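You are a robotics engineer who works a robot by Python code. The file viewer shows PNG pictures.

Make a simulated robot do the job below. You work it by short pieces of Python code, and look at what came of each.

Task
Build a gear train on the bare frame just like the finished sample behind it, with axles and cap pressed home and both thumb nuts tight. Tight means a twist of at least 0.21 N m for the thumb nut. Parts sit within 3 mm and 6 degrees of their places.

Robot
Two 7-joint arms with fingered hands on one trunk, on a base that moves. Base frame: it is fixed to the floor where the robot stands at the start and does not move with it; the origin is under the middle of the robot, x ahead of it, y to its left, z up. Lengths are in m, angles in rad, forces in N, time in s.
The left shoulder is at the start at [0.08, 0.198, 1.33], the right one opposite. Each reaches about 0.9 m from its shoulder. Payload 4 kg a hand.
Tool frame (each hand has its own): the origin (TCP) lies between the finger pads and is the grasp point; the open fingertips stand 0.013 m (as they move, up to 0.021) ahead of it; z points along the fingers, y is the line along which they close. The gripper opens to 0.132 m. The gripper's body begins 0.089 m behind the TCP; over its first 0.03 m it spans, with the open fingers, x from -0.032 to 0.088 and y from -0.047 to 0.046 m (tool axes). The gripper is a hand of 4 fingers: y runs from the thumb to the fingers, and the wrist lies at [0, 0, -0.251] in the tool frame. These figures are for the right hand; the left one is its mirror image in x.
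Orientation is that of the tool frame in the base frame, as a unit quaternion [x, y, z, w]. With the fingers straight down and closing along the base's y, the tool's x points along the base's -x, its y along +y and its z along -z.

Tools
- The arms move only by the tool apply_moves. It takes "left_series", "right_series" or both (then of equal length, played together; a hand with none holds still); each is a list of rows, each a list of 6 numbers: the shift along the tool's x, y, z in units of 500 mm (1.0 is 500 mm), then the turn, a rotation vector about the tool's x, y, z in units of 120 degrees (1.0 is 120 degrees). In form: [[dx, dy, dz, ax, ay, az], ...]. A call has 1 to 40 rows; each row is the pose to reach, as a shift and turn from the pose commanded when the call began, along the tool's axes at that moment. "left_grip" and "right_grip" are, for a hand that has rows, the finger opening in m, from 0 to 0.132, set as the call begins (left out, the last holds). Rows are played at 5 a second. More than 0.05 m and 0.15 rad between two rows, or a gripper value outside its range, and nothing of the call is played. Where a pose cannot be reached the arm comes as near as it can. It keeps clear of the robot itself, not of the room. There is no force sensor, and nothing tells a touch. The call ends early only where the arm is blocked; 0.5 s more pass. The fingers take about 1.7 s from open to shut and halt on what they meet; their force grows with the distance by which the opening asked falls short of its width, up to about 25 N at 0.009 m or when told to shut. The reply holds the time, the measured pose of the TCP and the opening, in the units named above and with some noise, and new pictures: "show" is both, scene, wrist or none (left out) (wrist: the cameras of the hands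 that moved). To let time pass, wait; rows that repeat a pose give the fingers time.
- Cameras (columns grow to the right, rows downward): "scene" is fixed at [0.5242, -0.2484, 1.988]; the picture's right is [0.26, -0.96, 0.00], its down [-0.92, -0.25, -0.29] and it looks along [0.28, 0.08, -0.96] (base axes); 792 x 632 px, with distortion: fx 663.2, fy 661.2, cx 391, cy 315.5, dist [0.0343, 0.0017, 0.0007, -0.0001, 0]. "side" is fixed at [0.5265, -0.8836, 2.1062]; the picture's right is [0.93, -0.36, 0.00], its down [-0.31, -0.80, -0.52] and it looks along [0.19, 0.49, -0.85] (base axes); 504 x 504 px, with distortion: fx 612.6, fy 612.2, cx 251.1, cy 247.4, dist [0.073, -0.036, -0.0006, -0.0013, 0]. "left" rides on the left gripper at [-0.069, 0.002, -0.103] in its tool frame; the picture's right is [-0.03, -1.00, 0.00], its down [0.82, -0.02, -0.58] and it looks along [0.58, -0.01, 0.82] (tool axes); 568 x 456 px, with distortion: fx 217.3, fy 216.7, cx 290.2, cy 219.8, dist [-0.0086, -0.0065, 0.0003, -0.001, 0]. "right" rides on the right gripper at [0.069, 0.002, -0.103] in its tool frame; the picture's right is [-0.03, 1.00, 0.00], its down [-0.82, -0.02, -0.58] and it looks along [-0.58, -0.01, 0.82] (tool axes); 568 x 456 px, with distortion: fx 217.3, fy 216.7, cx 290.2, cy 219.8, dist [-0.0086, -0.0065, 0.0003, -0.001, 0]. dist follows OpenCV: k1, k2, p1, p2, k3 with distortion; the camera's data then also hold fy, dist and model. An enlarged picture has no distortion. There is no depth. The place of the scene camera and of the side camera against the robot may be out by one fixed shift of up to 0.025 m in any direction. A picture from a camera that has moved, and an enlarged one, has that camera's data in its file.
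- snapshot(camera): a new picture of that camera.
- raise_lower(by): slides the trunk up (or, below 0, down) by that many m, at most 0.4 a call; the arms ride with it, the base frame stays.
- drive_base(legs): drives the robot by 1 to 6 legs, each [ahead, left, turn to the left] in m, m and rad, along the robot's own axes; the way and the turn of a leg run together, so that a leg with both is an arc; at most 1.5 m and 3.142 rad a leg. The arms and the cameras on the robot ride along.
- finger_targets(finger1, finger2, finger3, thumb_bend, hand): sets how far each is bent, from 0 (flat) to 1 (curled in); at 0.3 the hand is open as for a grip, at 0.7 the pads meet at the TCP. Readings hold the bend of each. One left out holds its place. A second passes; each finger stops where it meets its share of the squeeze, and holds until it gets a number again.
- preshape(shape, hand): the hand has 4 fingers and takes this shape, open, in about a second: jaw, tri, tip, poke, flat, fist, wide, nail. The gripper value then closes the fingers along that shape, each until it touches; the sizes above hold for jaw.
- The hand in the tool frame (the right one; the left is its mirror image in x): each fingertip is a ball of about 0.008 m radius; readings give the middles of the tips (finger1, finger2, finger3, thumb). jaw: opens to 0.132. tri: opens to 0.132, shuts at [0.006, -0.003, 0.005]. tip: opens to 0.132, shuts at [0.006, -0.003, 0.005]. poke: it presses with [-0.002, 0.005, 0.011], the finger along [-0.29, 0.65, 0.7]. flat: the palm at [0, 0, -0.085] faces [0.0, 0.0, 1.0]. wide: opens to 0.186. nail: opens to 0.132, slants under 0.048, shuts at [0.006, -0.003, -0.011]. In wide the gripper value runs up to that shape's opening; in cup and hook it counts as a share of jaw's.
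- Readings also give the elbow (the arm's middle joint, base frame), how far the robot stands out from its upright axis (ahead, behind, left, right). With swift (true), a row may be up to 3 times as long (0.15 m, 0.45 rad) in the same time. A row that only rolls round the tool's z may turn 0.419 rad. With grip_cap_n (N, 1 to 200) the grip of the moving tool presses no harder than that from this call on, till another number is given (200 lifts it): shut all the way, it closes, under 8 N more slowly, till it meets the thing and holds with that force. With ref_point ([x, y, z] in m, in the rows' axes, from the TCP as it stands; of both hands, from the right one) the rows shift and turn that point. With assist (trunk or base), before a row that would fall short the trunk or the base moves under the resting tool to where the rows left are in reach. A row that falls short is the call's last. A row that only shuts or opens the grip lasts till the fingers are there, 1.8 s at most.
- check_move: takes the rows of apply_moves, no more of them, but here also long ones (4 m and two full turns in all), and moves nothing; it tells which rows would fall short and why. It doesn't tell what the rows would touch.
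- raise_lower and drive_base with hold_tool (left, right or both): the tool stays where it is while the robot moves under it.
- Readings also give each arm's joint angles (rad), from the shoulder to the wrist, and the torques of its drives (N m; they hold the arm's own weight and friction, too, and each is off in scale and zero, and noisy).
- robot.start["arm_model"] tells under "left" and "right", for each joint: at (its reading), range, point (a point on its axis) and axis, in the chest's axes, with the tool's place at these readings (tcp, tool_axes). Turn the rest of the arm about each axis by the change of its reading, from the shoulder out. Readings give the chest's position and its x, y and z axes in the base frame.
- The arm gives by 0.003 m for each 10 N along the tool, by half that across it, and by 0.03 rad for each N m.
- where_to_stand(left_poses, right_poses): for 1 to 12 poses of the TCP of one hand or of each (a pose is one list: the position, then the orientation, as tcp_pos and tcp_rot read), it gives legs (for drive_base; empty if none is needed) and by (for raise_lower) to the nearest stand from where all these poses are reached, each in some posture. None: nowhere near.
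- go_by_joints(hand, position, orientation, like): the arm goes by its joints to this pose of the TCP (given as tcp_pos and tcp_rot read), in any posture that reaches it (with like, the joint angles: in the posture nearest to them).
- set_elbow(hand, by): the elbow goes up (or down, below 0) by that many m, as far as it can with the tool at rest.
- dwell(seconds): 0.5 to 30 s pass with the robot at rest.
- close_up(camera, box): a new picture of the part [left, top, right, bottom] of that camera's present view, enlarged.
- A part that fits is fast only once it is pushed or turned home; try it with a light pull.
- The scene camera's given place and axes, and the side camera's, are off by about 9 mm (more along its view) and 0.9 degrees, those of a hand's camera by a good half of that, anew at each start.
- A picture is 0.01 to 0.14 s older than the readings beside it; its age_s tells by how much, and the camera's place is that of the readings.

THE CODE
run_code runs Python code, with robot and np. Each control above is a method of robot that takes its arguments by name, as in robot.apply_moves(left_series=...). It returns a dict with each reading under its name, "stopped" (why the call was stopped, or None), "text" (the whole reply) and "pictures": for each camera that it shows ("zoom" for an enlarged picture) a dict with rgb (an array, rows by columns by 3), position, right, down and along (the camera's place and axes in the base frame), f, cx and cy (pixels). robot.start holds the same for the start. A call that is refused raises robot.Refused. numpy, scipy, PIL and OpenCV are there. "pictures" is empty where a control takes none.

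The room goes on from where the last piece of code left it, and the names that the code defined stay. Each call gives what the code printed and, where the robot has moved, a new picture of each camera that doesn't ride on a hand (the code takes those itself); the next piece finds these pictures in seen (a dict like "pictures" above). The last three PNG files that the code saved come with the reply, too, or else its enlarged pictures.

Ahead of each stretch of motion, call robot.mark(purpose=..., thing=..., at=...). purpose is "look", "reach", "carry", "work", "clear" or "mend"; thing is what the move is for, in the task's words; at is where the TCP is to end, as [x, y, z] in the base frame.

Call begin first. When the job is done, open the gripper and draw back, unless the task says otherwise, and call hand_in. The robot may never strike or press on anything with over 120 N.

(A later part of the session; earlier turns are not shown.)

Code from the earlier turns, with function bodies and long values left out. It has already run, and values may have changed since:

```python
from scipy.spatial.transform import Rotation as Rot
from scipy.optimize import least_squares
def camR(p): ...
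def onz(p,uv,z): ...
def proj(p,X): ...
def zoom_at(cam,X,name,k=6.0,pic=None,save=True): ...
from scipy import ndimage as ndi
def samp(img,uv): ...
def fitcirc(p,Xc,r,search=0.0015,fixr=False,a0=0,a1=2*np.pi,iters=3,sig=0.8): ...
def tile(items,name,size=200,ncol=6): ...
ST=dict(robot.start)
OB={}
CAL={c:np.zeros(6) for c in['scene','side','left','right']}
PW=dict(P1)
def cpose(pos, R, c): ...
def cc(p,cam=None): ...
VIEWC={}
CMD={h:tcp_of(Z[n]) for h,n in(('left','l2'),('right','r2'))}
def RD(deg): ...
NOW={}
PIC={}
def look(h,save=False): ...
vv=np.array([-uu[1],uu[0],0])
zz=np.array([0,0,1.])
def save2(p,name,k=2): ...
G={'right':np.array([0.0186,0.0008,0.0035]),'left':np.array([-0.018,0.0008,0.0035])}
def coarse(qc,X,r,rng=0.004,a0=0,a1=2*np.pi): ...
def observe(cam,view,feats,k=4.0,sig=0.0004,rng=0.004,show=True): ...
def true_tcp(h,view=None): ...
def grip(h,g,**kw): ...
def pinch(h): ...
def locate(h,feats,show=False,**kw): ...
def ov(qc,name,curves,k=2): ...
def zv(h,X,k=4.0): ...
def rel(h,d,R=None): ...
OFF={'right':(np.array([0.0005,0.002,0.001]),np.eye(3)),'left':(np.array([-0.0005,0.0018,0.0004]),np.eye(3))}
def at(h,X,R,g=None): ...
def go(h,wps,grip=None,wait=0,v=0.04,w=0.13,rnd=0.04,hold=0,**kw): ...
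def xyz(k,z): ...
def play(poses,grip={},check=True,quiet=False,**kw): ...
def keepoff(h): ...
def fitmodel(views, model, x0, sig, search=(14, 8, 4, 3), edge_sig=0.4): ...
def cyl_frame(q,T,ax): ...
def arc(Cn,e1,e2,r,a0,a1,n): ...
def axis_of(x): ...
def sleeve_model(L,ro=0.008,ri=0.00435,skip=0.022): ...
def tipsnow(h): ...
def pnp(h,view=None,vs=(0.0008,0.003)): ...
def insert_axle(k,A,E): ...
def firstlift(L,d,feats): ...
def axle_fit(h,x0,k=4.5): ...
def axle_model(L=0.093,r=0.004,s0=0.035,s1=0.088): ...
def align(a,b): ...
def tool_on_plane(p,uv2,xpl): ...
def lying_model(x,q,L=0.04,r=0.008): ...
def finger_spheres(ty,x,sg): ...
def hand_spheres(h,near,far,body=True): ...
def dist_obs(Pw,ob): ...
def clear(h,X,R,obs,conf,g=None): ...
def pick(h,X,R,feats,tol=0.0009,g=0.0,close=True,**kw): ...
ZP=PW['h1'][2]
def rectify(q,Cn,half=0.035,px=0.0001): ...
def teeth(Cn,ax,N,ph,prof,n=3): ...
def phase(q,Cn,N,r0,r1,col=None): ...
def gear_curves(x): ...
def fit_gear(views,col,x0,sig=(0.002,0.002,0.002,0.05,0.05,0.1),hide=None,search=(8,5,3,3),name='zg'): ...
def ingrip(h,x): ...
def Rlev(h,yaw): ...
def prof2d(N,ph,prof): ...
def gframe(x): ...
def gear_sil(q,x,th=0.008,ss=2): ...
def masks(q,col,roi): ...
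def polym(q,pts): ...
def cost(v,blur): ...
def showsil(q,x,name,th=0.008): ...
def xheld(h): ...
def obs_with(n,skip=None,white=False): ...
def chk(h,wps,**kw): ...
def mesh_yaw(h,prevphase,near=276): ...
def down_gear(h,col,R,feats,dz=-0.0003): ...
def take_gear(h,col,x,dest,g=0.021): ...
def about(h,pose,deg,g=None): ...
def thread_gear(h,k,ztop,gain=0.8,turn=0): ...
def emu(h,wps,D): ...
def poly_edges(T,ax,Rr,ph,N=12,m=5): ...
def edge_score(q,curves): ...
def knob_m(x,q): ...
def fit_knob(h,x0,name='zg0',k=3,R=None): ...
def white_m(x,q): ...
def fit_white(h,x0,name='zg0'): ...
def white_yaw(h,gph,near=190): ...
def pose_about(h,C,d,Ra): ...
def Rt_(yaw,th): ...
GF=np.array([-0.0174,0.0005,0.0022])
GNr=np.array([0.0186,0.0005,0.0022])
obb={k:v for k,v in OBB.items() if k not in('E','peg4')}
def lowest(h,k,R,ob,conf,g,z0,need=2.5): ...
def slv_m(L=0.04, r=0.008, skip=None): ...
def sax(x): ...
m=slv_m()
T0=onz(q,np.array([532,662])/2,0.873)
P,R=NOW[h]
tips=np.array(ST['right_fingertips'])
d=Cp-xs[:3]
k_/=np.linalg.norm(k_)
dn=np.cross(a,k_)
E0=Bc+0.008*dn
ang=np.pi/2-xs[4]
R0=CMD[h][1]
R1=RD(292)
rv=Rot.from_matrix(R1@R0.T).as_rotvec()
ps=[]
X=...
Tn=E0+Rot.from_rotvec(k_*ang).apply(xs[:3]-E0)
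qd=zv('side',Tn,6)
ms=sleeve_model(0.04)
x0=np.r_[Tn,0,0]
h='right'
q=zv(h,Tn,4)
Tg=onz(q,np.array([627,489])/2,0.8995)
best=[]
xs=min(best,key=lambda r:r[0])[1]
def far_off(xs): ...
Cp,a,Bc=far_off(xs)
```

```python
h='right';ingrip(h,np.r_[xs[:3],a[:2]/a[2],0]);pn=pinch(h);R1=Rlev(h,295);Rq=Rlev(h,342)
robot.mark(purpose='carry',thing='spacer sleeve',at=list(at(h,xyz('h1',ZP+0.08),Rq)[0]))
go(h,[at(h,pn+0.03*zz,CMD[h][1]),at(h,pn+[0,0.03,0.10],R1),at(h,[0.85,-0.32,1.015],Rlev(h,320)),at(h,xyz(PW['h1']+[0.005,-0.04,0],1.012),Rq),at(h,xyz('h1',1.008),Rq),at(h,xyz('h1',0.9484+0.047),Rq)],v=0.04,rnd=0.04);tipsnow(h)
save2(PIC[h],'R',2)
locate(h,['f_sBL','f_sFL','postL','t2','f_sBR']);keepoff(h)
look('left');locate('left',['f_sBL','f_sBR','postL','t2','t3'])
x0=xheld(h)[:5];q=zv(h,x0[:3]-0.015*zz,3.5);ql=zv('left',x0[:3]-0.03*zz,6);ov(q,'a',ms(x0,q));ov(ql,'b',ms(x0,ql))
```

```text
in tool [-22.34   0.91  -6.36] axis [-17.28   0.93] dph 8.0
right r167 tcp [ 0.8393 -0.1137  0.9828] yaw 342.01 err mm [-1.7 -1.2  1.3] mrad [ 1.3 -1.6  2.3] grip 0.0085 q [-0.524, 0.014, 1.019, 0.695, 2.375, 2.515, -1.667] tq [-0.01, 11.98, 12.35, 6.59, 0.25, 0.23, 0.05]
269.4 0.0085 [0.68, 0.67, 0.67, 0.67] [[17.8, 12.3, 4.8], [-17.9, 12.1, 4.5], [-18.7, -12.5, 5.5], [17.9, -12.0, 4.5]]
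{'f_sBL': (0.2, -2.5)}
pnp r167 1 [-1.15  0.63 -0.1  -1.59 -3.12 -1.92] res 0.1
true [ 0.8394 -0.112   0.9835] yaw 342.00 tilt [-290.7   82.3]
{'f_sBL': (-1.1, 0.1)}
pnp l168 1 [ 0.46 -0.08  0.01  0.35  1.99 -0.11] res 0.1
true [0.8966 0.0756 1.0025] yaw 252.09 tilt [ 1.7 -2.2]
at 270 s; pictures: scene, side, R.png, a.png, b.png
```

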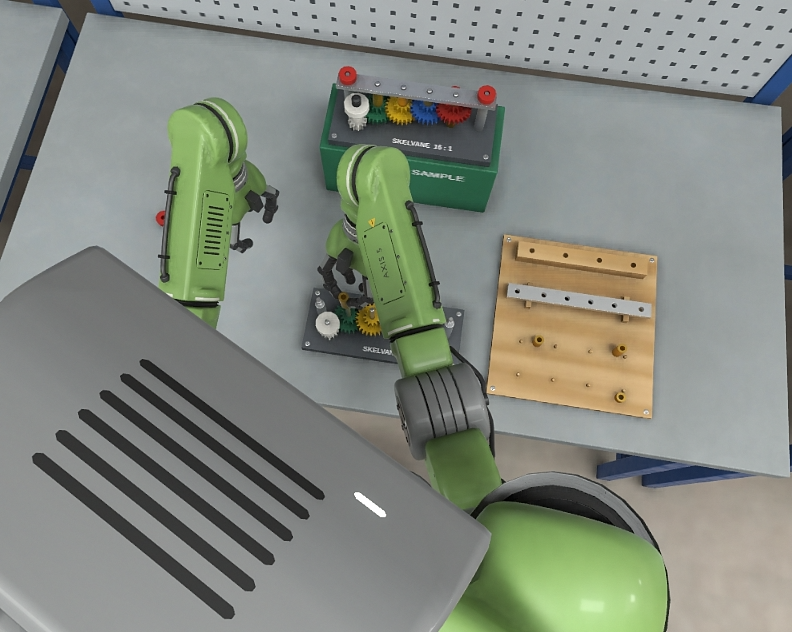

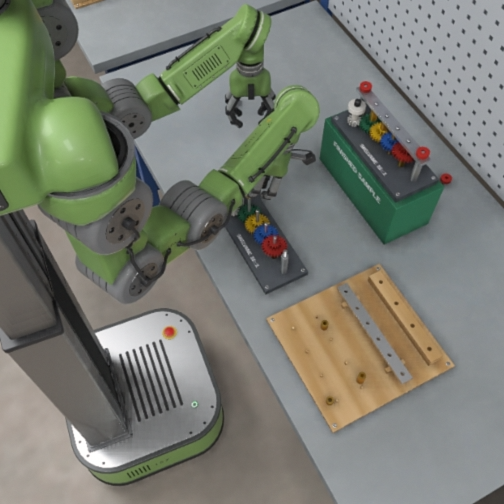

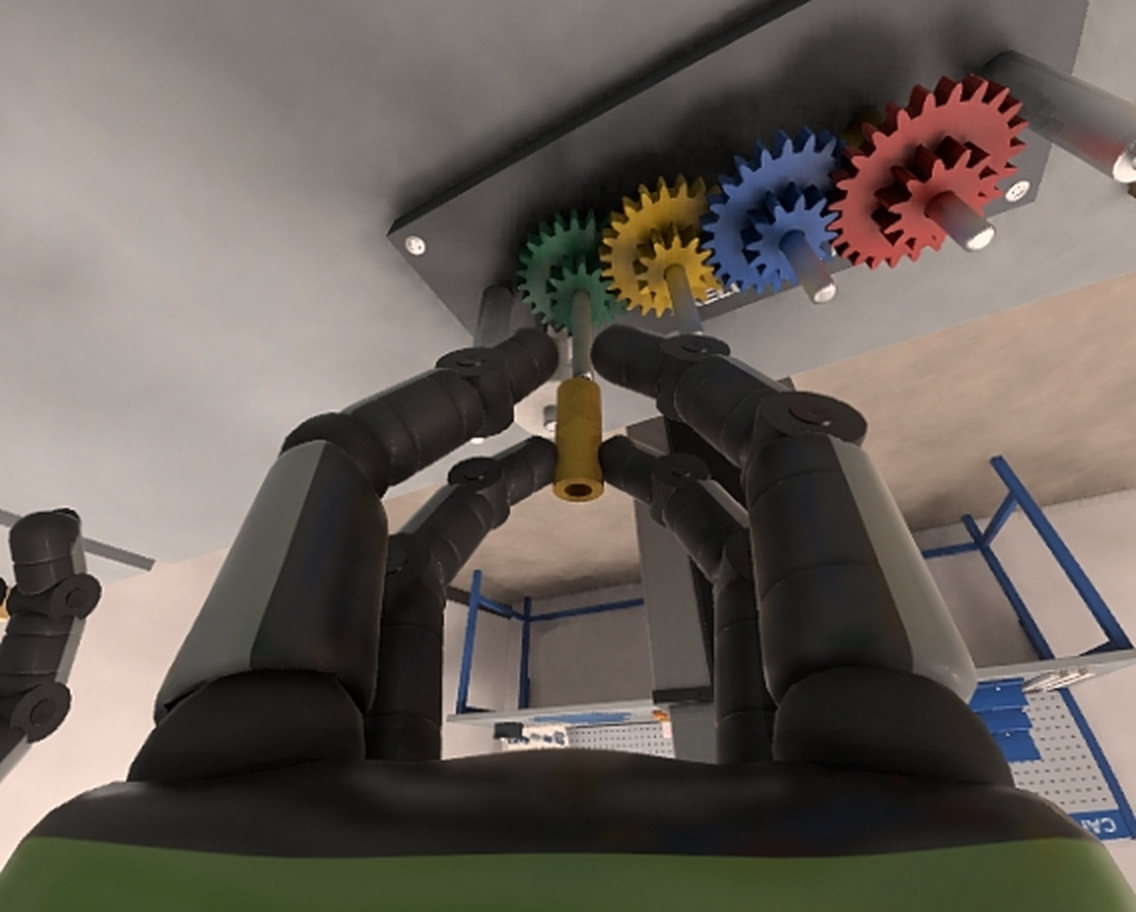

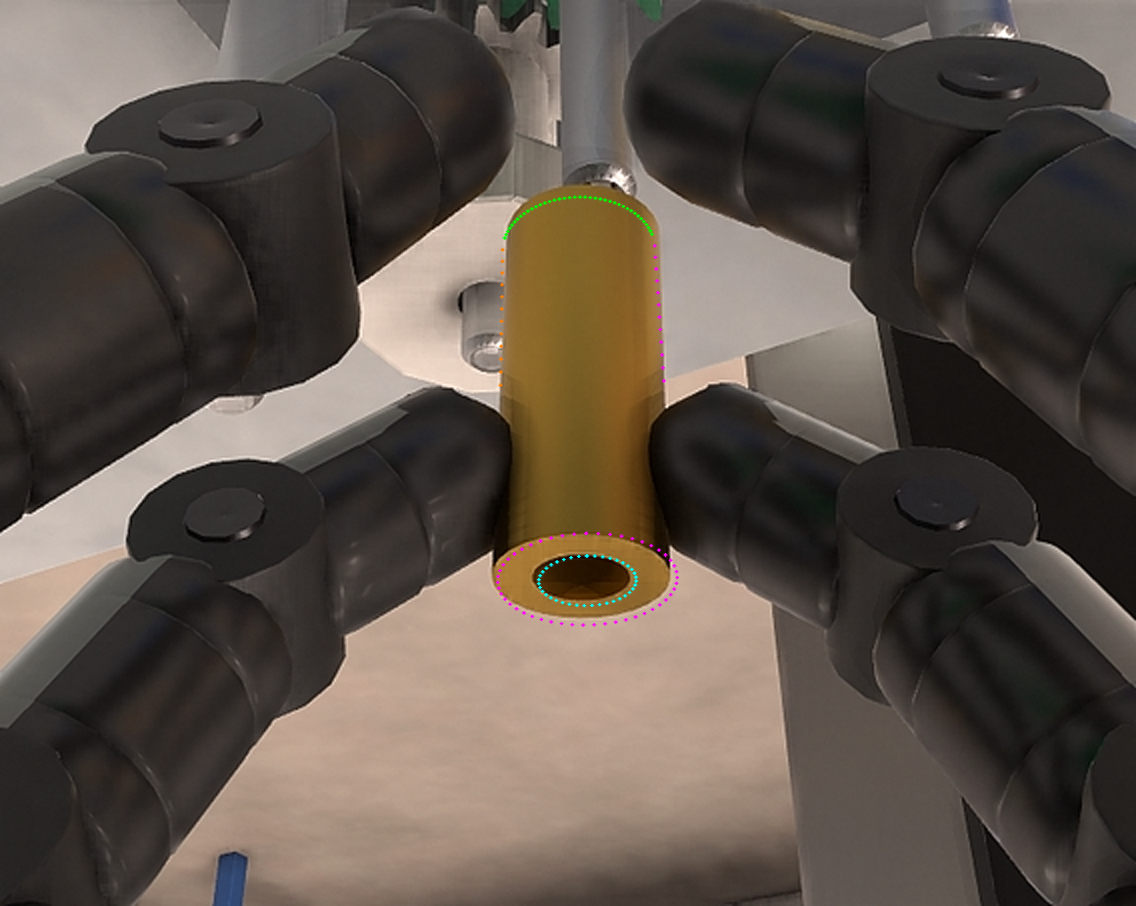

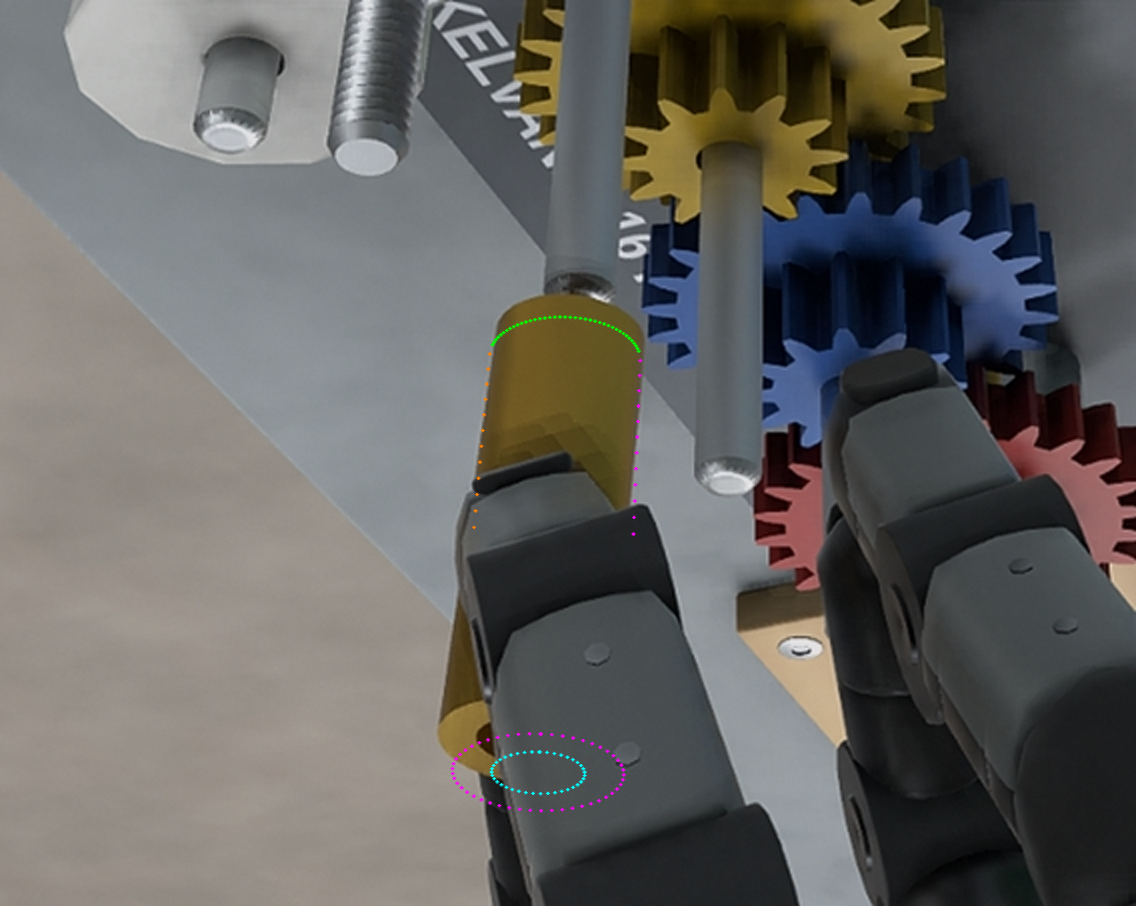

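```python
def rodlines(q,c,r,z0,z1,n=8):
    e1,e2,dist=cyl_frame(q,xyz(c,(z0+z1)/2),zz);al=np.arccos(r/dist)
    return [xyz(c,0)+r*(np.cos(al)*e1+sg*np.sin(al)*e2)+np.outer(np.linspace(z0,z1,n),zz) for sg in(1,-1)]
def locate2(h,feats,rods,show=False,vs=(0.0008,0.003),search=(22,10,5,3)):
    # rods: (name,r,z0,z1) mm over the plate
    view=PIC[h]['name']
    if feats:observe(h,view,feats,show=False)
    pnp(h);v=VIEWC[view].copy();L=[(k[0],b) for k,b in OB.items() if k[2]==view];tl=[]
    for k,r,z0,z1 in rods:
        X=xyz(k,ZP+(z0+z1)/2000);u=proj(cc(PIC[h]),X)[0]
        if not(10<u[0]<558 and 10<u[1]<446):continue
        q=zoom_at(h,X,'tmp',k=4,pic=cc(PIC[h]),save=False);tl.append((q,np.log(ndi.gaussian_filter(q['rgb'].astype(float),(0.8,0.8,0))+25),rodlines(cc(q),k,r/1000,ZP+z0/1000,ZP+z1/1000)))
    def cam(q,v):
        p=dict(q);pos,R=cpose(np.array(q['position']),camR(q),CAL[h]+v);p['position']=pos;p['right'],p['down'],p['along']=R.T;return p
    for sr in search:
        T=[]
        for q,img,cs in tl:
            p=cam(q,v);U=[proj(p,c) for c in cs];N=[]
            for u in U:t=u[-1]-u[0];N.append(np.tile([t[1],-t[0]]/np.linalg.norm(t),(len(u),1)))
            s=np.arange(-sr-1,sr+1.01,0.25);g=[np.linalg.norm(np.gradient(samp(img,u[:,None]+s[None,:,None]*n[:,None]),axis=1),axis=2) for u,n in zip(U,N)]
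            if sr>6:   # both sides together
                gg=np.sqrt(g[0]).mean(0)*np.sqrt(g[1]).mean(0);k=gg[4:-4].argmax()+4;ks=[np.full(len(u),k) for u in U]
            else:ks=[(a[:,4:-4]*np.exp(-0.5*(s[4:-4]/sr)**2)).argmax(1)+4 for a in g]
            T.append((np.vstack([u+s[k][:,None]*n for u,k,n in zip(U,ks,N)]),np.vstack(N),np.clip(np.concatenate([a[np.arange(len(k)),k] for a,k in zip(g,ks)])/0.008,0,1)))
        def f(v):
            r=[]
            for (q,img,cs),(E,N,w) in zip(tl,T):
                d=w*((proj(cam(q,v),np.vstack(cs))-E)*N).sum(1)/0.5;c=max(sr/3,1)*1.5;r+=list(0.4*np.sign(d)*c*np.sqrt(np.log1p((d/c)**2)))
            for k,(pos,R,n,sg) in L:
                pos,R=cpose(pos,R,CAL[h]+v);qq=(PW[k]-pos)@R;r+=list((qq[:2]/qq[2]-n)/sg)
            return np.r_[r,v[:3]/vs[0],v[3:]/vs[1]]
        v=least_squares(f,v,x_scale=0.001).x
    VIEWC[view]=v;NOW[h]=true_tcp(h)
    res=[np.median((((proj(cam(q,v),np.vstack(cs))-E)*N).sum(1))) .round(1) for (q,img,cs),(E,N,w) in zip(tl,T)];print('locate2',h,(v*1000).round(2),'px res',res,NOW[h][0])
    if show:tile([(q,proj(cam(q,v),np.vstack(cs)).mean(0),110,[proj(cam(q,v),c) for c in cs],'') for q,img,cs in tl],'fit_'+h,size=220,ncol=min(6,len(tl)))
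h='right'
locate2('right',['f_sBL','f_sFR','t3','t4'],[('h1',4,45,72),('h2',4,48,68),('h3',4,56,75),('h4',4,64,76),('postL',8,5,30)],show=True);keepoff(h)
locate2('left',['f_sBL','f_sBR'],[('h1',4,45,72),('h2',4,48,74),('postL',8,10,60)],show=True)
x0=xheld(h)[:5];q=zv(h,x0[:3]-0.015*zz,3.5);ql=zv('left',x0[:3]-0.03*zz,6)
def ms2(x,qq):
    c=ms(x,qq);return c if qq is q else [c[2]]+[u[3:] for u in c[3:]]
xs,e=fitmodel([q,ql],ms2,x0,np.array([0.002,0.002,0.002,0.05,0.05]),search=(14,8,4,3));ov(q,'a',ms(xs,q))
B=xs[:3]-0.04*axis_of(xs);print((B-PW['t1'])*1000,np.degrees(xs[3:]),e);ingrip(h,np.r_[xs,0])
```

```text
{'f_sBL': (0.2, -2.5), 'f_sFR': (-0.3, -4.0)}
pnp r167 2 [-1.03  0.07  1.1  -1.68 -5.34 -2.85] res 0.1
locate2 right [-2.73  0.24  1.88  0.38 -0.14 -0.32] px res [np.float64(0.0), np.float64(-0.2), np.float64(0.0), np.float64(-0.0), np.float64(-0.3)] [ 0.8387 -0.1106  0.9818]
{'f_sBL': (-1.1, 0.1)}
pnp l168 1 [ 0.46 -0.08  0.01  0.35  1.98 -0.11] res 0.1
locate2 left [ 0.54 -0.03  0.32  0.46  1.78 -0.36] px res [np.float64(-0.0), np.float64(-0.2), np.float64(0.2)] [0.8966 0.0754 1.0023]
[-0.0181  1.9294  5.8579] [-2.0061  2.2103] 0.24882919299354242
in tool [-22.29   0.36  -5.99] axis [-19.64  -0.68] dph -12.0
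at 270 s; pictures: fit_right.png, fit_left.png, a.png
```

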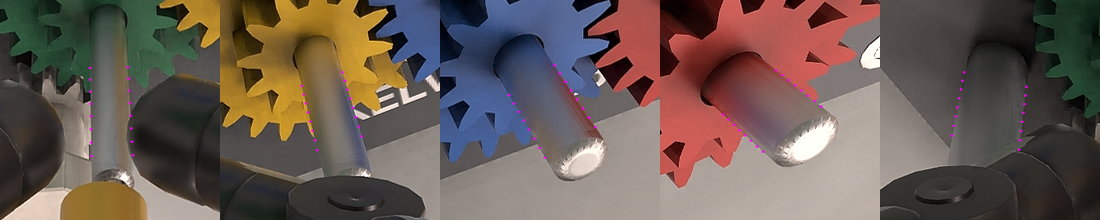

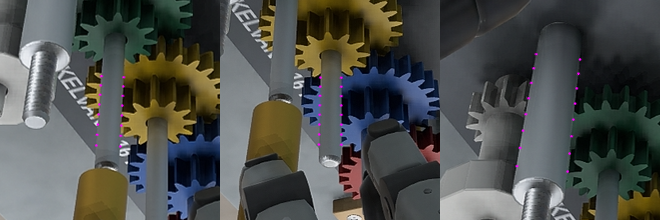

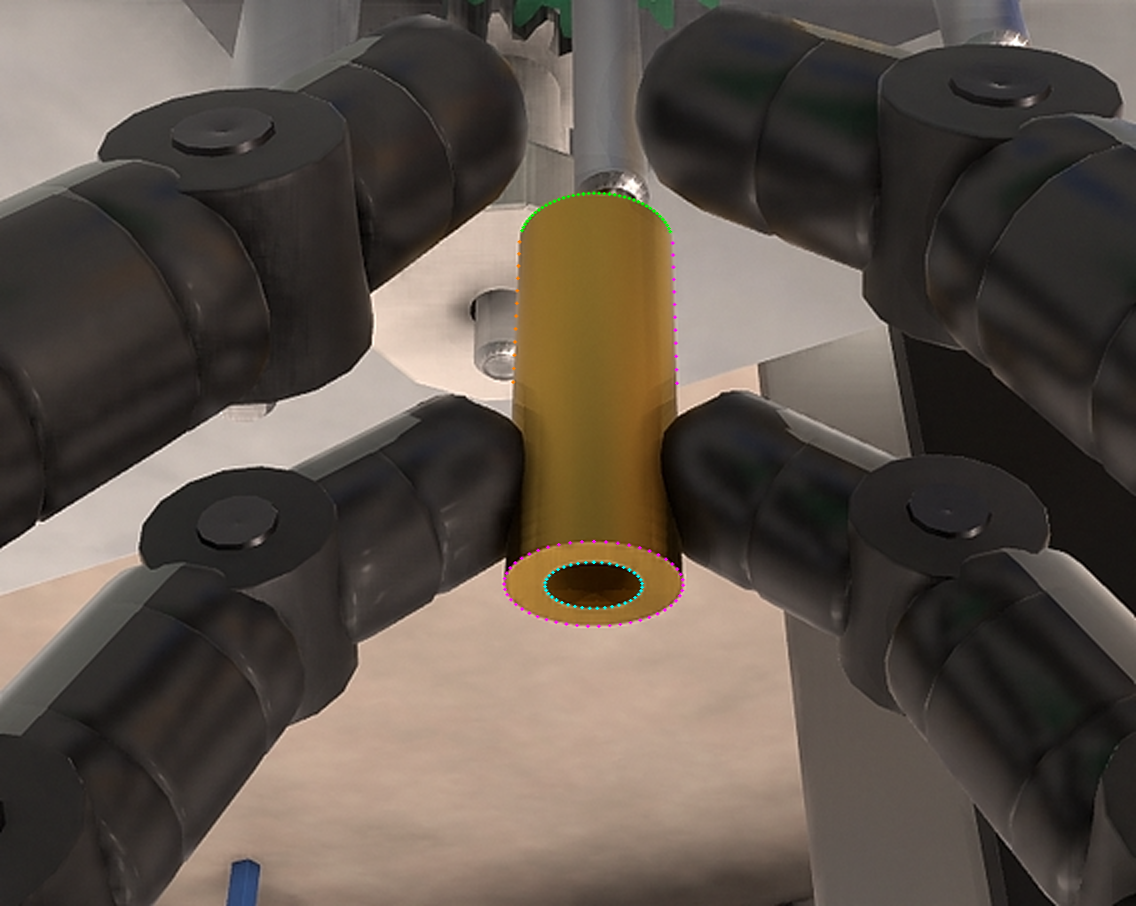

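```python
h='right';ax=axis_of(xs);e=(PW['t1']-B)*[0.9,0.9,0];g=B[2]-PW['t1'][2];Ra=align(ax,zz)
play({h:[pose_about(h,B,e-dz*zz,Ra) for dz in(g-0.005,g-0.002,g+0.001,g+0.005,g+0.012)]});tipsnow(h)
locate2('right',['f_sBL','f_sFR'],[('h1',4,38,62),('h2',4,45,62),('h3',4,56,72),('postL',8,5,30)]);keepoff(h)
x0=xheld(h)[:5];q=zv(h,x0[:3]-0.015*zz,3.5);xs,e=fitmodel([q],ms,x0,np.array([0.002,0.002,0.002,0.05,0.05]),search=(14,8,4,3));ov(q,'a',ms(xs,q))
B=xs[:3]-0.04*axis_of(xs);print((B-PW['t1'])*1000,np.degrees(xs[3:]),e);ingrip(h,np.r_[xs,0])
ob=obs_with(4,['b1','a1'],white=True)
print([(z,clear(h,xyz('h1',ZP+z/1000),CMD[h][1],ob,[(12,12.5),(20,20)])) for z in range(70,92,3)])
```

```text
right r169 tcp [ 0.8415 -0.1161  0.9631] yaw 342.52 err mm [-0.4 -0.9  0.2] mrad [0.7 0.1 2.6] grip 0.0086 q [-0.489, 0.045, 0.939, 0.698, 2.461, 2.461, -1.663] tq [0.06, 12.4, 11.95, 6.63, 0.17, 0.32, -0.05]
271.0 0.0086 [0.68, 0.67, 0.67, 0.67] [[17.8, 12.3, 4.8], [-17.7, 13.1, 5.7], [-17.3, -12.6, 5.1], [17.9, -12.0, 4.5]]
{'f_sBL': (1.3, -2.4), 'f_sFR': (1.4, -2.1)}
pnp r169 2 [-0.73  0.77  0.82 -3.06 -3.44 -1.25] res 0.1
locate2 right [-1.78  0.86  1.29 -1.83 -0.05  0.22] px res [np.float64(-0.0), np.float64(-0.0), np.float64(-0.0), np.float64(-0.3)] [ 0.8405 -0.1139  0.9632]
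[  0.0485   0.153  -12.0238] [ 0.3297 -1.1611] 0.2235481051791165
in tool [-22.66   0.85  -5.62] axis [-19.21   0.42] dph -12.5
[(70, (np.float64(-7.0), 'a2')), (73, (np.float64(-6.9), 'a2')), (76, (np.float64(-4.7), 'a2')), (79, (np.float64(-1.9), 'a2')), (82, (np.float64(1.1), 'a2')), (85, (np.float64(3.9), 'a2')), (88, (np.float64(5.6), 'a2')), (91, (np.float64(7.5), 'a2'))]
at 271 s; pictures: scene, side, a.png
```

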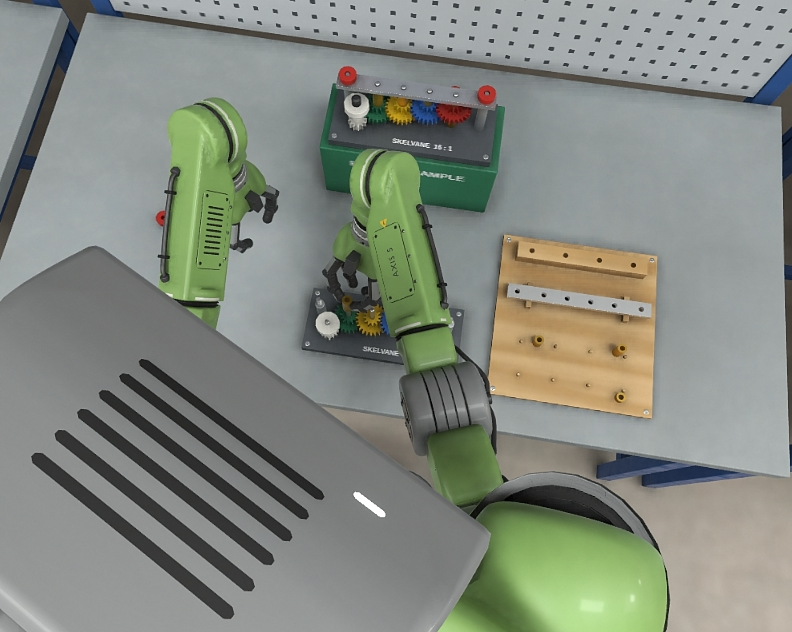

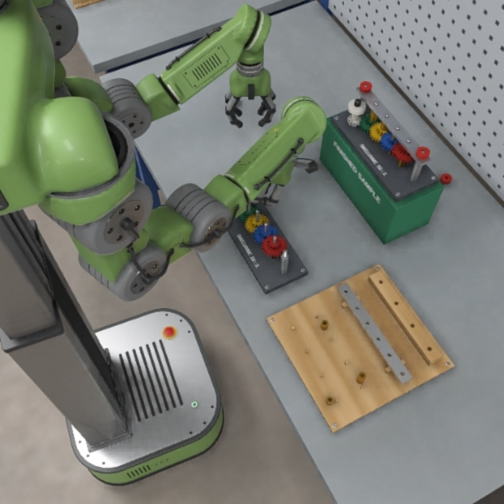

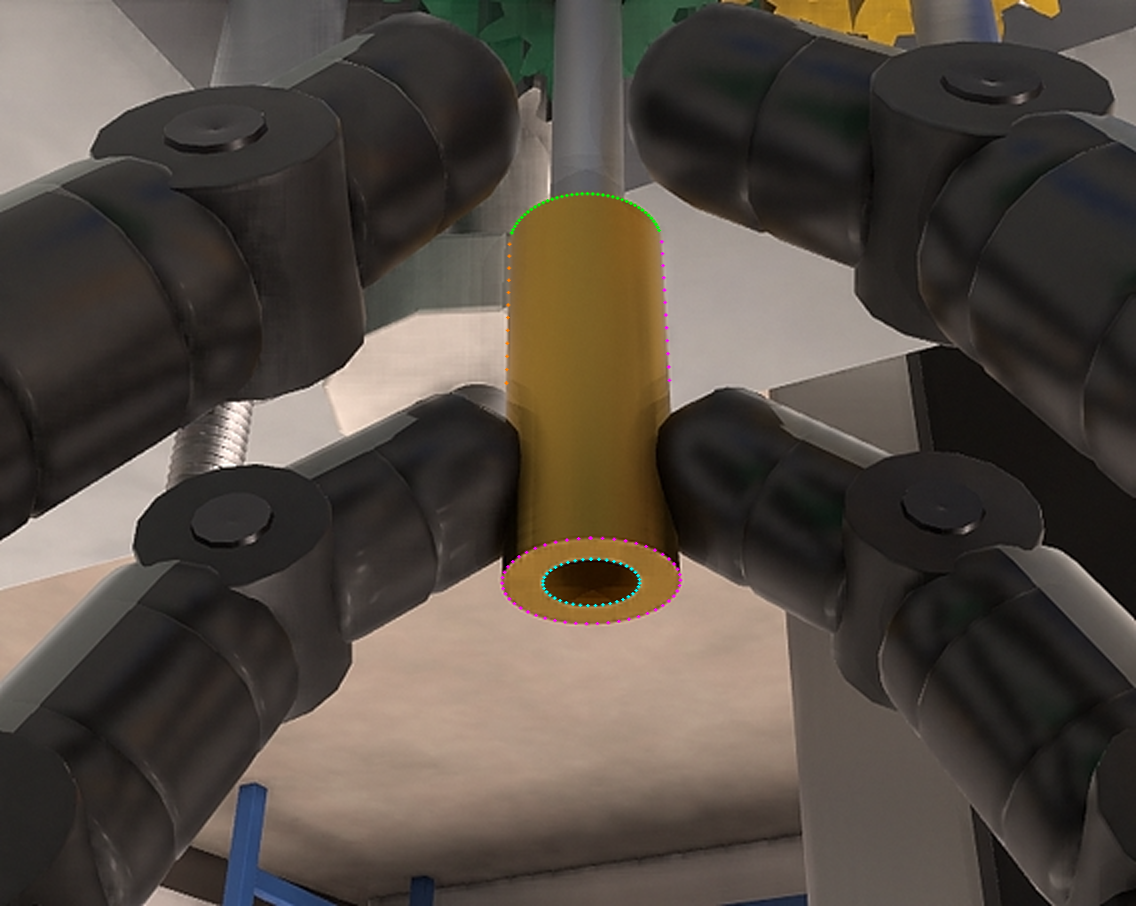

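```python
h='right';pn=pinch(h);e=(PW['h1']-pn)*[0.7,0.7,0]
go(h,[rel(h,e-(pn[2]-ZP-0.084)*zz)],v=0.01)
robot.mark(purpose='clear',thing='spacer sleeve',at=list(CMD[h][0]+0.04*zz))
grip(h,0.026);up=rel(h,0.035*zz)
def GS(d):return GNr-np.array([0,0,d])
keepoff(h);G[h]=GS(0.004);Rs=RD(340)
robot.mark(purpose='reach',thing='spacer sleeve',at=list(at(h,PW['sG'],Rs)[0]))
go(h,[up,at(h,[0.87,-0.25,0.99],Rs),at(h,xyz(PW['sG']+[0,0.04,0],0.95),Rs),at(h,PW['sG']+0.02*zz,Rs)],grip=0.03,rnd=0.04)
save2(PIC[h],'R',2)
locate(h,['sG','sH','b_sFR','br5','br6','sB']);keepoff(h)
look('left');locate2('left',['f_sBL','f_sBR'],[('h2',4,48,74),('postL',8,10,60)])
x0=np.r_[xyz('h1',ZP+0.0695),0,0];ql=zv('left',x0[:3]-0.015*zz,6);ov(ql,'b',ms(x0,ql))
```

```text
right r170 tcp [ 0.841  -0.1152  0.9401] yaw 342.50 err mm [-0.8 -0.5  1.3] mrad [0.3 1.7 2.6] grip 0.0087 q [-0.49, 0.077, 0.848, 0.709, 2.52, 2.372, -1.611] tq [-0.66, 12.14, 11.92, 6.87, 0.31, 0.28, 0.04]
right r171 tcp [ 0.8414 -0.1153  0.9404] yaw 342.51 err mm [-0.4 -0.6  1.6] mrad [0.6 0.7 2.6] grip 0.0255 q [-0.49, 0.075, 0.848, 0.71, 2.52, 2.372, -1.611] tq [-0.13, 12.92, 12.06, 6.19, 0.1, 0.19, -0.01]
right r172 tcp [ 0.8723 -0.5669  0.9084] yaw 339.98 err mm [-0.4 -3.4  1.9] mrad [-1.3  4.7 -0.3] grip 0.0297 q [0.492, -0.208, 1.005, 0.836, 2.477, 2.004, -2.374] tq [-1.04, 9.35, 11.89, 6.87, -0.11, 0.01, 0.03]
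{'sG': (0.2, -1.6), 'br5': (0.9, -1.5)}
pnp r172 2 [-1.25  0.19  1.49 -1.31 -0.61 -2.05] res 0.1
true [ 0.8717 -0.5653  0.9074] yaw 340.06 tilt [-5.4  0.7]
{'f_sBL': (-0.3, -2.3)}
pnp l173 1 [-0.17 -0.77  0.03  3.4  -0.7   0.1 ] res 0.1
locate2 left [-0.17 -0.77  0.13  3.38 -0.67 -0.43] px res [np.float64(-0.1), np.float64(0.1)] [0.8965 0.074  1.0024]
at 278 s; pictures: scene, side, R.png, b.png
```

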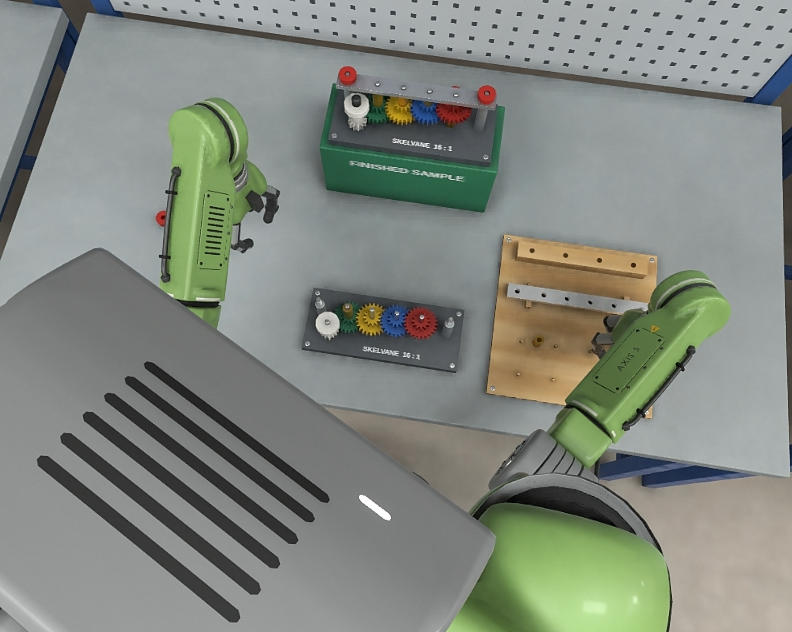

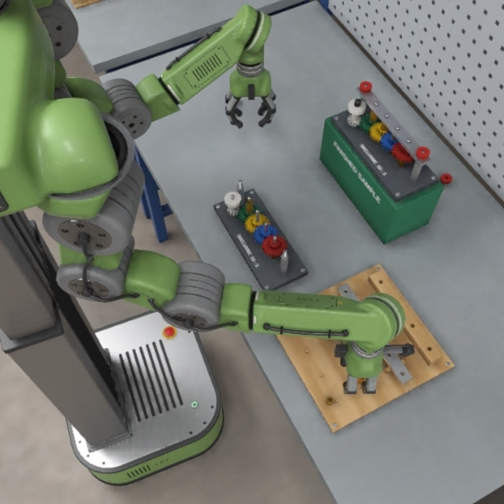

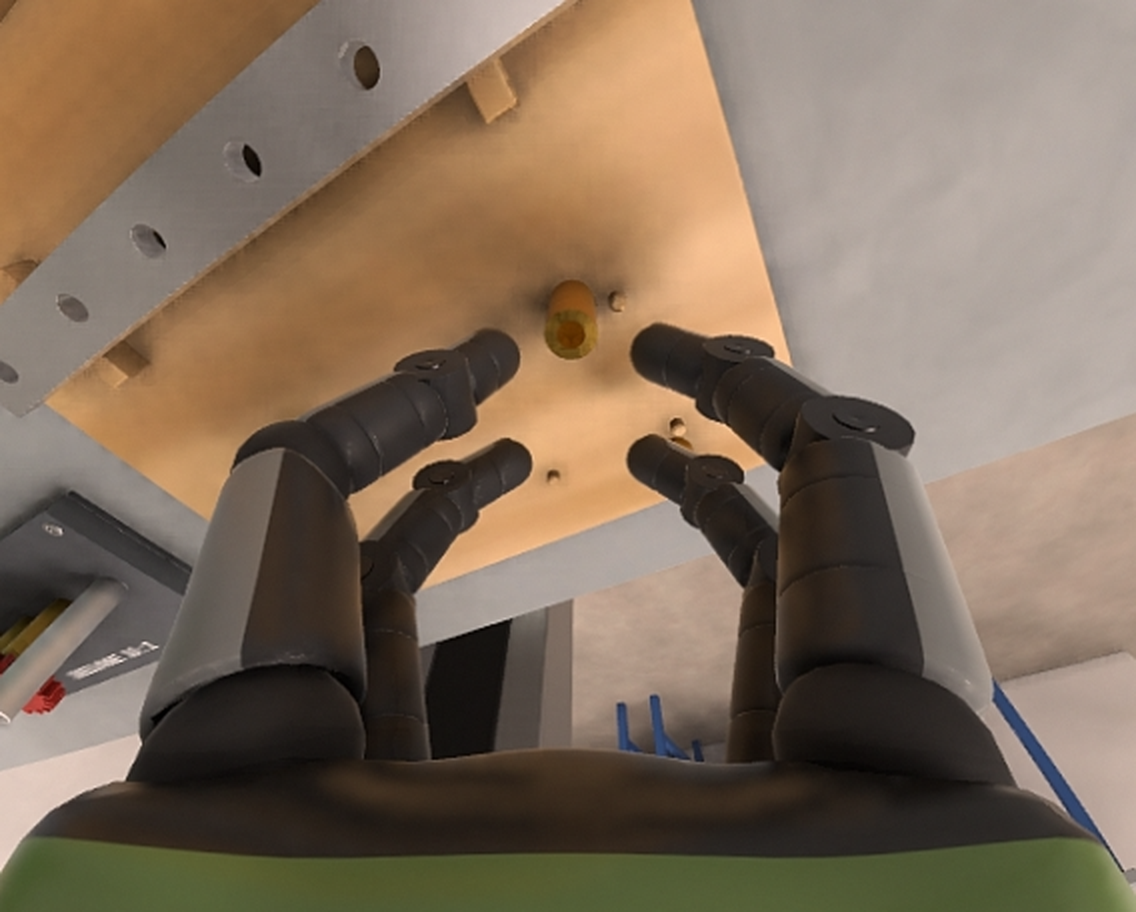

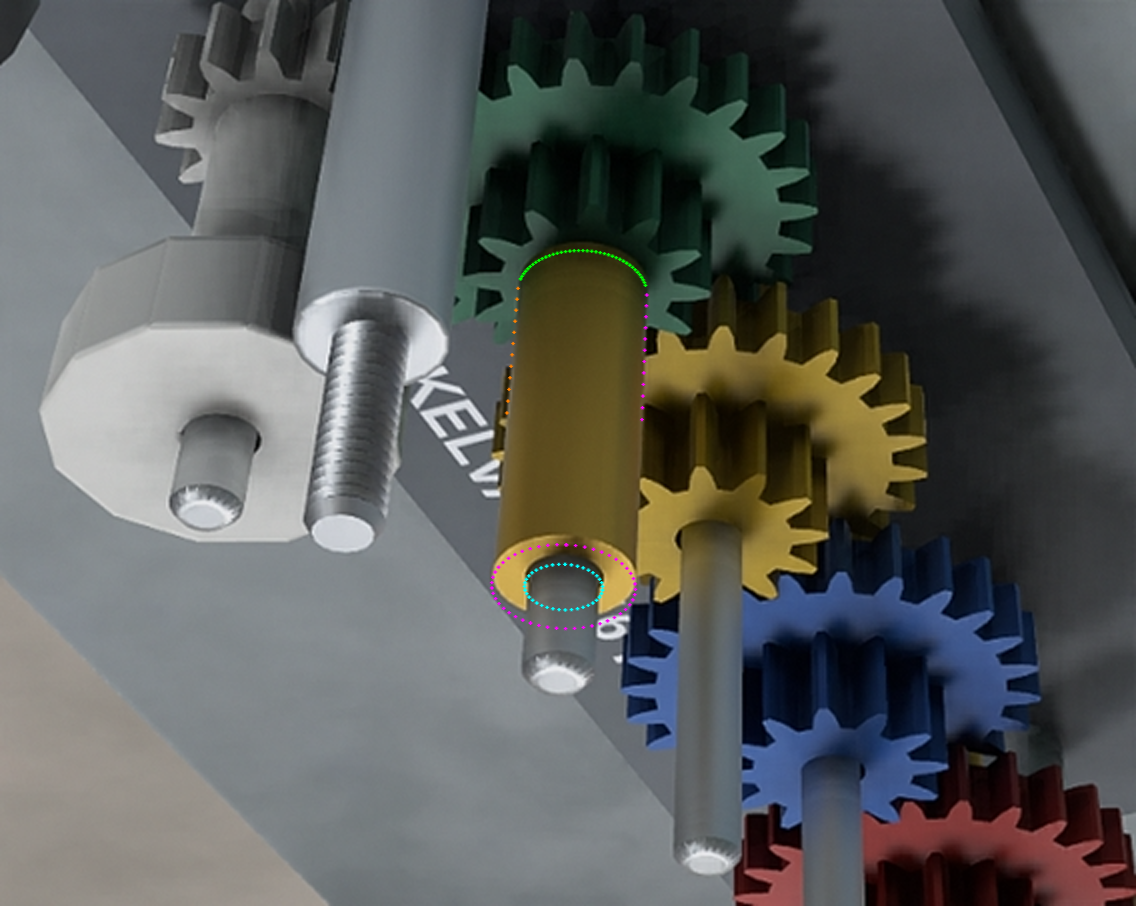

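```python
def fit_sleeve(h,L,x0=None,k=4,name='a'):
    x0=xheld(h)[:5] if x0 is None else np.array(x0);q=zv(h,x0[:3]-0.3*L*zz,k);x0[:3]=coarse(q,x0[:3],0.00435,0.003);m=sleeve_model(L)
    x,e=fitmodel([q],m,x0,np.array([0.003,0.003,0.001,0.05,0.05]),search=(14,8,4,3));ov(q,name,m(x,q));print('sleeve top',x[:3].round(4),'tilt',np.degrees(x[3:]).round(1),'res',round(e,2),'tool',(NOW[h][1].T@(x[:3]-NOW[h][0])*1000).round(2));return x
def take_sleeve(k,L,R,feats,dest,cap=4,tol=0.001):
    h='right';X=PW[k];go(h,[at(h,X+0.01*zz,R),at(h,X,R)],v=0.012,rnd=0.01)
    for it in range(2):
        locate(h,feats);keepoff(h);q=zv(h,X,5);T,rf,e=fitcirc(q,coarse(q,X,0.00435,0.003),0.00435,search=0.0005)
        d=T-pinch(h);e=NOW[h][1].T@d;print('miss in tool',(e*1000).round(2))
        if (abs(e[0])<tol and abs(e[1])<0.002) or it==1:break
        go(h,[rel(h,0.7*d*[1,1,0])])
    assert abs(e[0])<0.0016
    ingrip(h,np.r_[T,0,0,0]);grip(h,0.008,grip_cap_n=cap);tipsnow(h)
    robot.mark(purpose='carry',thing='spacer sleeve',at=list(dest))
    play({h:[CMD[h]]*2+[rel(h,0.002*zz),rel(h,0.006*zz)]});tipsnow(h);locate(h,[f for f in feats if f!=k]);keepoff(h)
    x=fit_sleeve(h,L);ingrip(h,np.r_[x,0]);return x
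x=take_sleeve('sG',0.03,Rs,['sG','br5','br6','br4'],at('right',xyz('h2',ZP+0.07),Rs)[0])
```

```text
right r174 tcp [ 0.8724 -0.5647  0.8882] yaw 339.98 err mm [-0.8 -2.3  0.9] mrad [-1.2  3.4 -0.4] grip 0.0297 q [0.487, -0.188, 0.949, 0.827, 2.51, 1.939, -2.334] tq [-0.18, 9.4, 11.37, 6.96, 0.03, -0.14, 0.05]
{'sG': (0.8, -2.3), 'br5': (1.3, -2.2), 'br4': (1.4, -2.0)}
pnp r174 3 [-1.79  0.89  1.58 -2.18  0.12 -1.83] res 0.3
true [ 0.8713 -0.5624  0.8876] yaw 340.07 tilt [-5.1  0.4]
miss in tool [ 1.49  1.38 -0.61]
right r175 tcp [ 0.8729 -0.5648  0.8878] yaw 339.96 err mm [-1.1 -1.1  0.5] mrad [-2.1  6.1 -0.7] grip 0.0297 q [0.487, -0.183, 0.944, 0.824, 2.512, 1.936, -2.332] tq [-0.42, 9.83, 11.7, 6.72, -0.08, 0.03, -0.05]
{'sG': (0.2, -1.6), 'br5': (0.8, -1.7), 'br4': (0.8, -1.5)}
pnp r175 3 [-1.27  0.33  1.34 -1.3  -1.2  -3.16] res 0.2
true [ 0.8723 -0.563   0.887 ] yaw 340.07 tilt [-6.3  0.9]
miss in tool [ 0.4   1.11 -1.27]
in tool [19.    1.61 -3.07] axis [-0.36  0.07] dph -10.1
right r176 tcp [ 0.8729 -0.5648  0.8879] yaw 339.95 err mm [-1.1 -1.   0.6] mrad [-2.1  5.9 -0.8] grip 0.0111 q [0.487, -0.183, 0.944, 0.824, 2.512, 1.936, -2.334] tq [-0.56, 9.23, 11.66, 6.8, -0.05, 0.04, -0.05]
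281.1 0.0111 [0.67, 0.71, 0.7, 0.67] [[17.9, 14.0, 4.6], [-17.5, 6.9, 3.3], [-16.9, -8.6, 3.1], [17.1, -12.9, 4.1]]
right r177 tcp [ 0.8736 -0.5657  0.8934] yaw 340.04 err mm [-0.3 -2.   0.1] mrad [-2.1  3.8  0.7] grip 0.011 q [0.489, -0.192, 0.963, 0.831, 2.501, 1.958, -2.344] tq [-0.38, 9.99, 11.32, 6.72, -0.11, 0.04, -0.02]
282.2 0.011 [0.67, 0.71, 0.7, 0.67] [[17.9, 14.0, 4.6], [-17.5, 6.9, 3.3], [-16.9, -8.6, 3.1], [17.1, -12.9, 4.1]]
{'br5': (1.4, -2.7), 'br4': (1.4, -3.0)}
pnp r177 2 [-1.49  1.98  0.78 -2.65 -1.56 -1.46] res 0.1
true [ 0.8721 -0.5633  0.894 ] yaw 340.06 tilt [-5.5  0.9]
sleeve top [ 0.8894 -0.5708  0.8964] tilt [0.9 1.1] res 0.21 tool [18.81  1.15 -2.45]
in tool [18.81  1.15 -2.45] axis [ 0.21 -1.25] dph -10.1
at 282 s; pictures: scene, side, a.png
```

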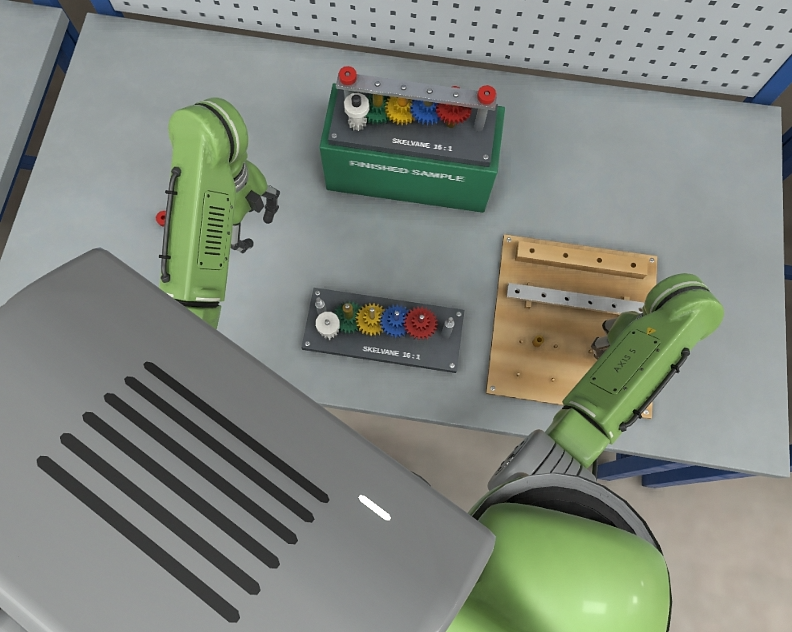

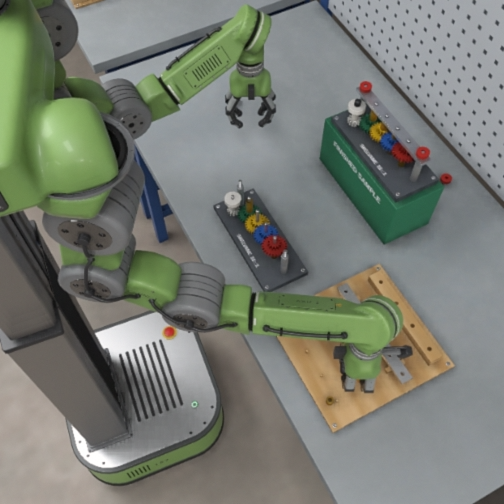

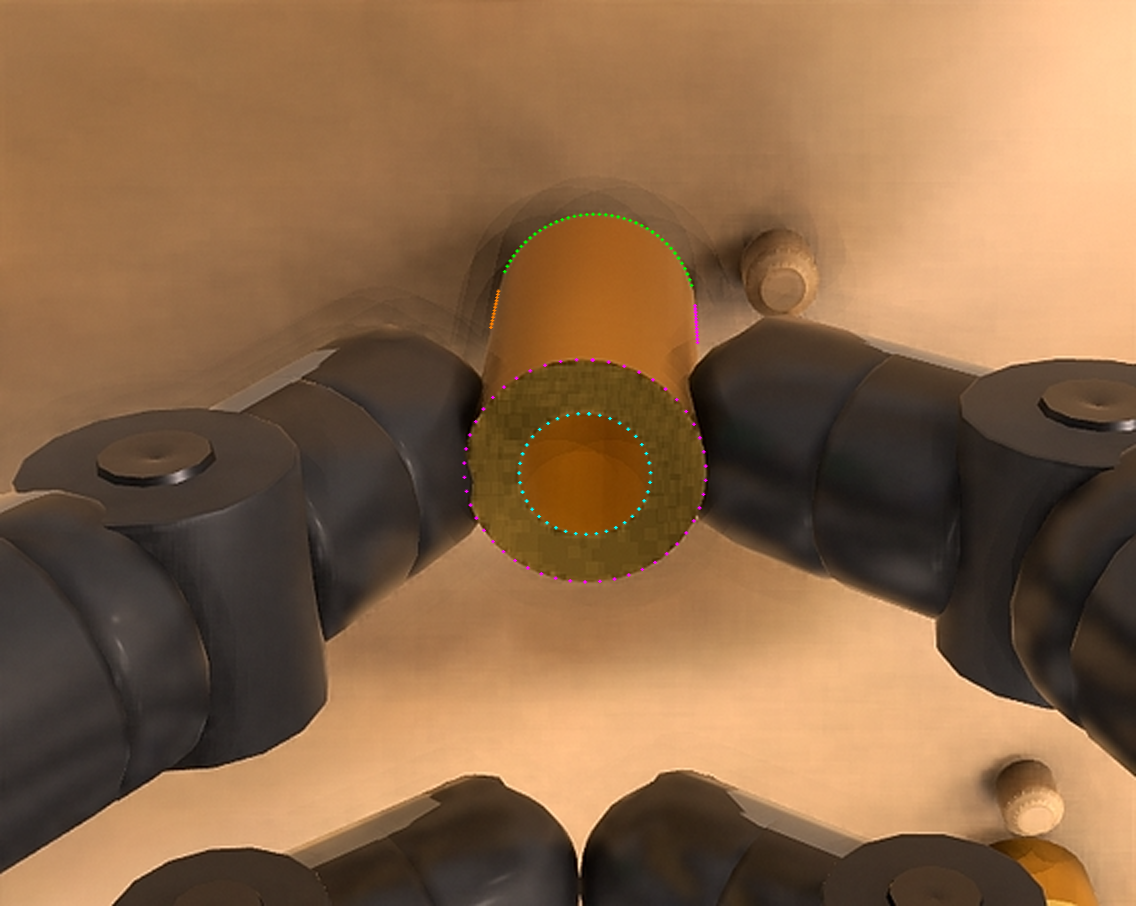

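```python
def obs_all(nu):
    ob=obs_with(4,white=True)
    for i in range(1,nu+1):ob['u%d'%i]=('cyl',PW['h%d'%i],0.008,ZP+0.02+0.01*i,ZP+0.07)
    return ob
def carry_to(i,L,yaw):
    h='right';R=Rlev(h,yaw);pn=pinch(h);k='h%d'%i;zc=0.9586+0.012+max(L,0.016)
    go(h,[at(h,xyz(pn,max(pn[2]+0.04,zc-0.04)),CMD[h][1]),at(h,xyz(pn+(PW[k]-pn)*0.45+0.015*vv,zc),R),at(h,xyz(k,zc),R),at(h,xyz(k,0.9484+0.007+L),R)],v=0.04,rnd=0.035);tipsnow(h);save2(PIC[h],'R',2)
h='right';print([(yaw,lowest(h,'h2',Rlev(h,yaw),{k:v for k,v in obs_all(1).items() if k not in('a2',)},[(13.5,8),(20,20)],G[h],0.07,1.5)) for yaw in(336,338,340,342,344)])
carry_to(2,0.03,340)
```

```text
[(336, 72), (338, 70), (340, 70), (342, 70), (344, 72)]
right r178 tcp [ 0.8104 -0.142   0.9812] yaw 340.04 err mm [-0.2 -0.1 -1.1] mrad [1.  3.3 0.7] grip 0.011 q [-0.628, -0.4, 1.136, 1.136, 2.278, 2.351, -1.461] tq [-0.18, 7.58, 11.65, 7.03, 0.0, -0.06, -0.1]
286.3 0.011 [0.67, 0.71, 0.7, 0.67] [[17.9, 14.0, 4.6], [-17.5, 6.9, 3.3], [-16.9, -8.6, 3.1], [17.1, -12.9, 4.1]]
at 286 s; pictures: scene, side, R.png
```

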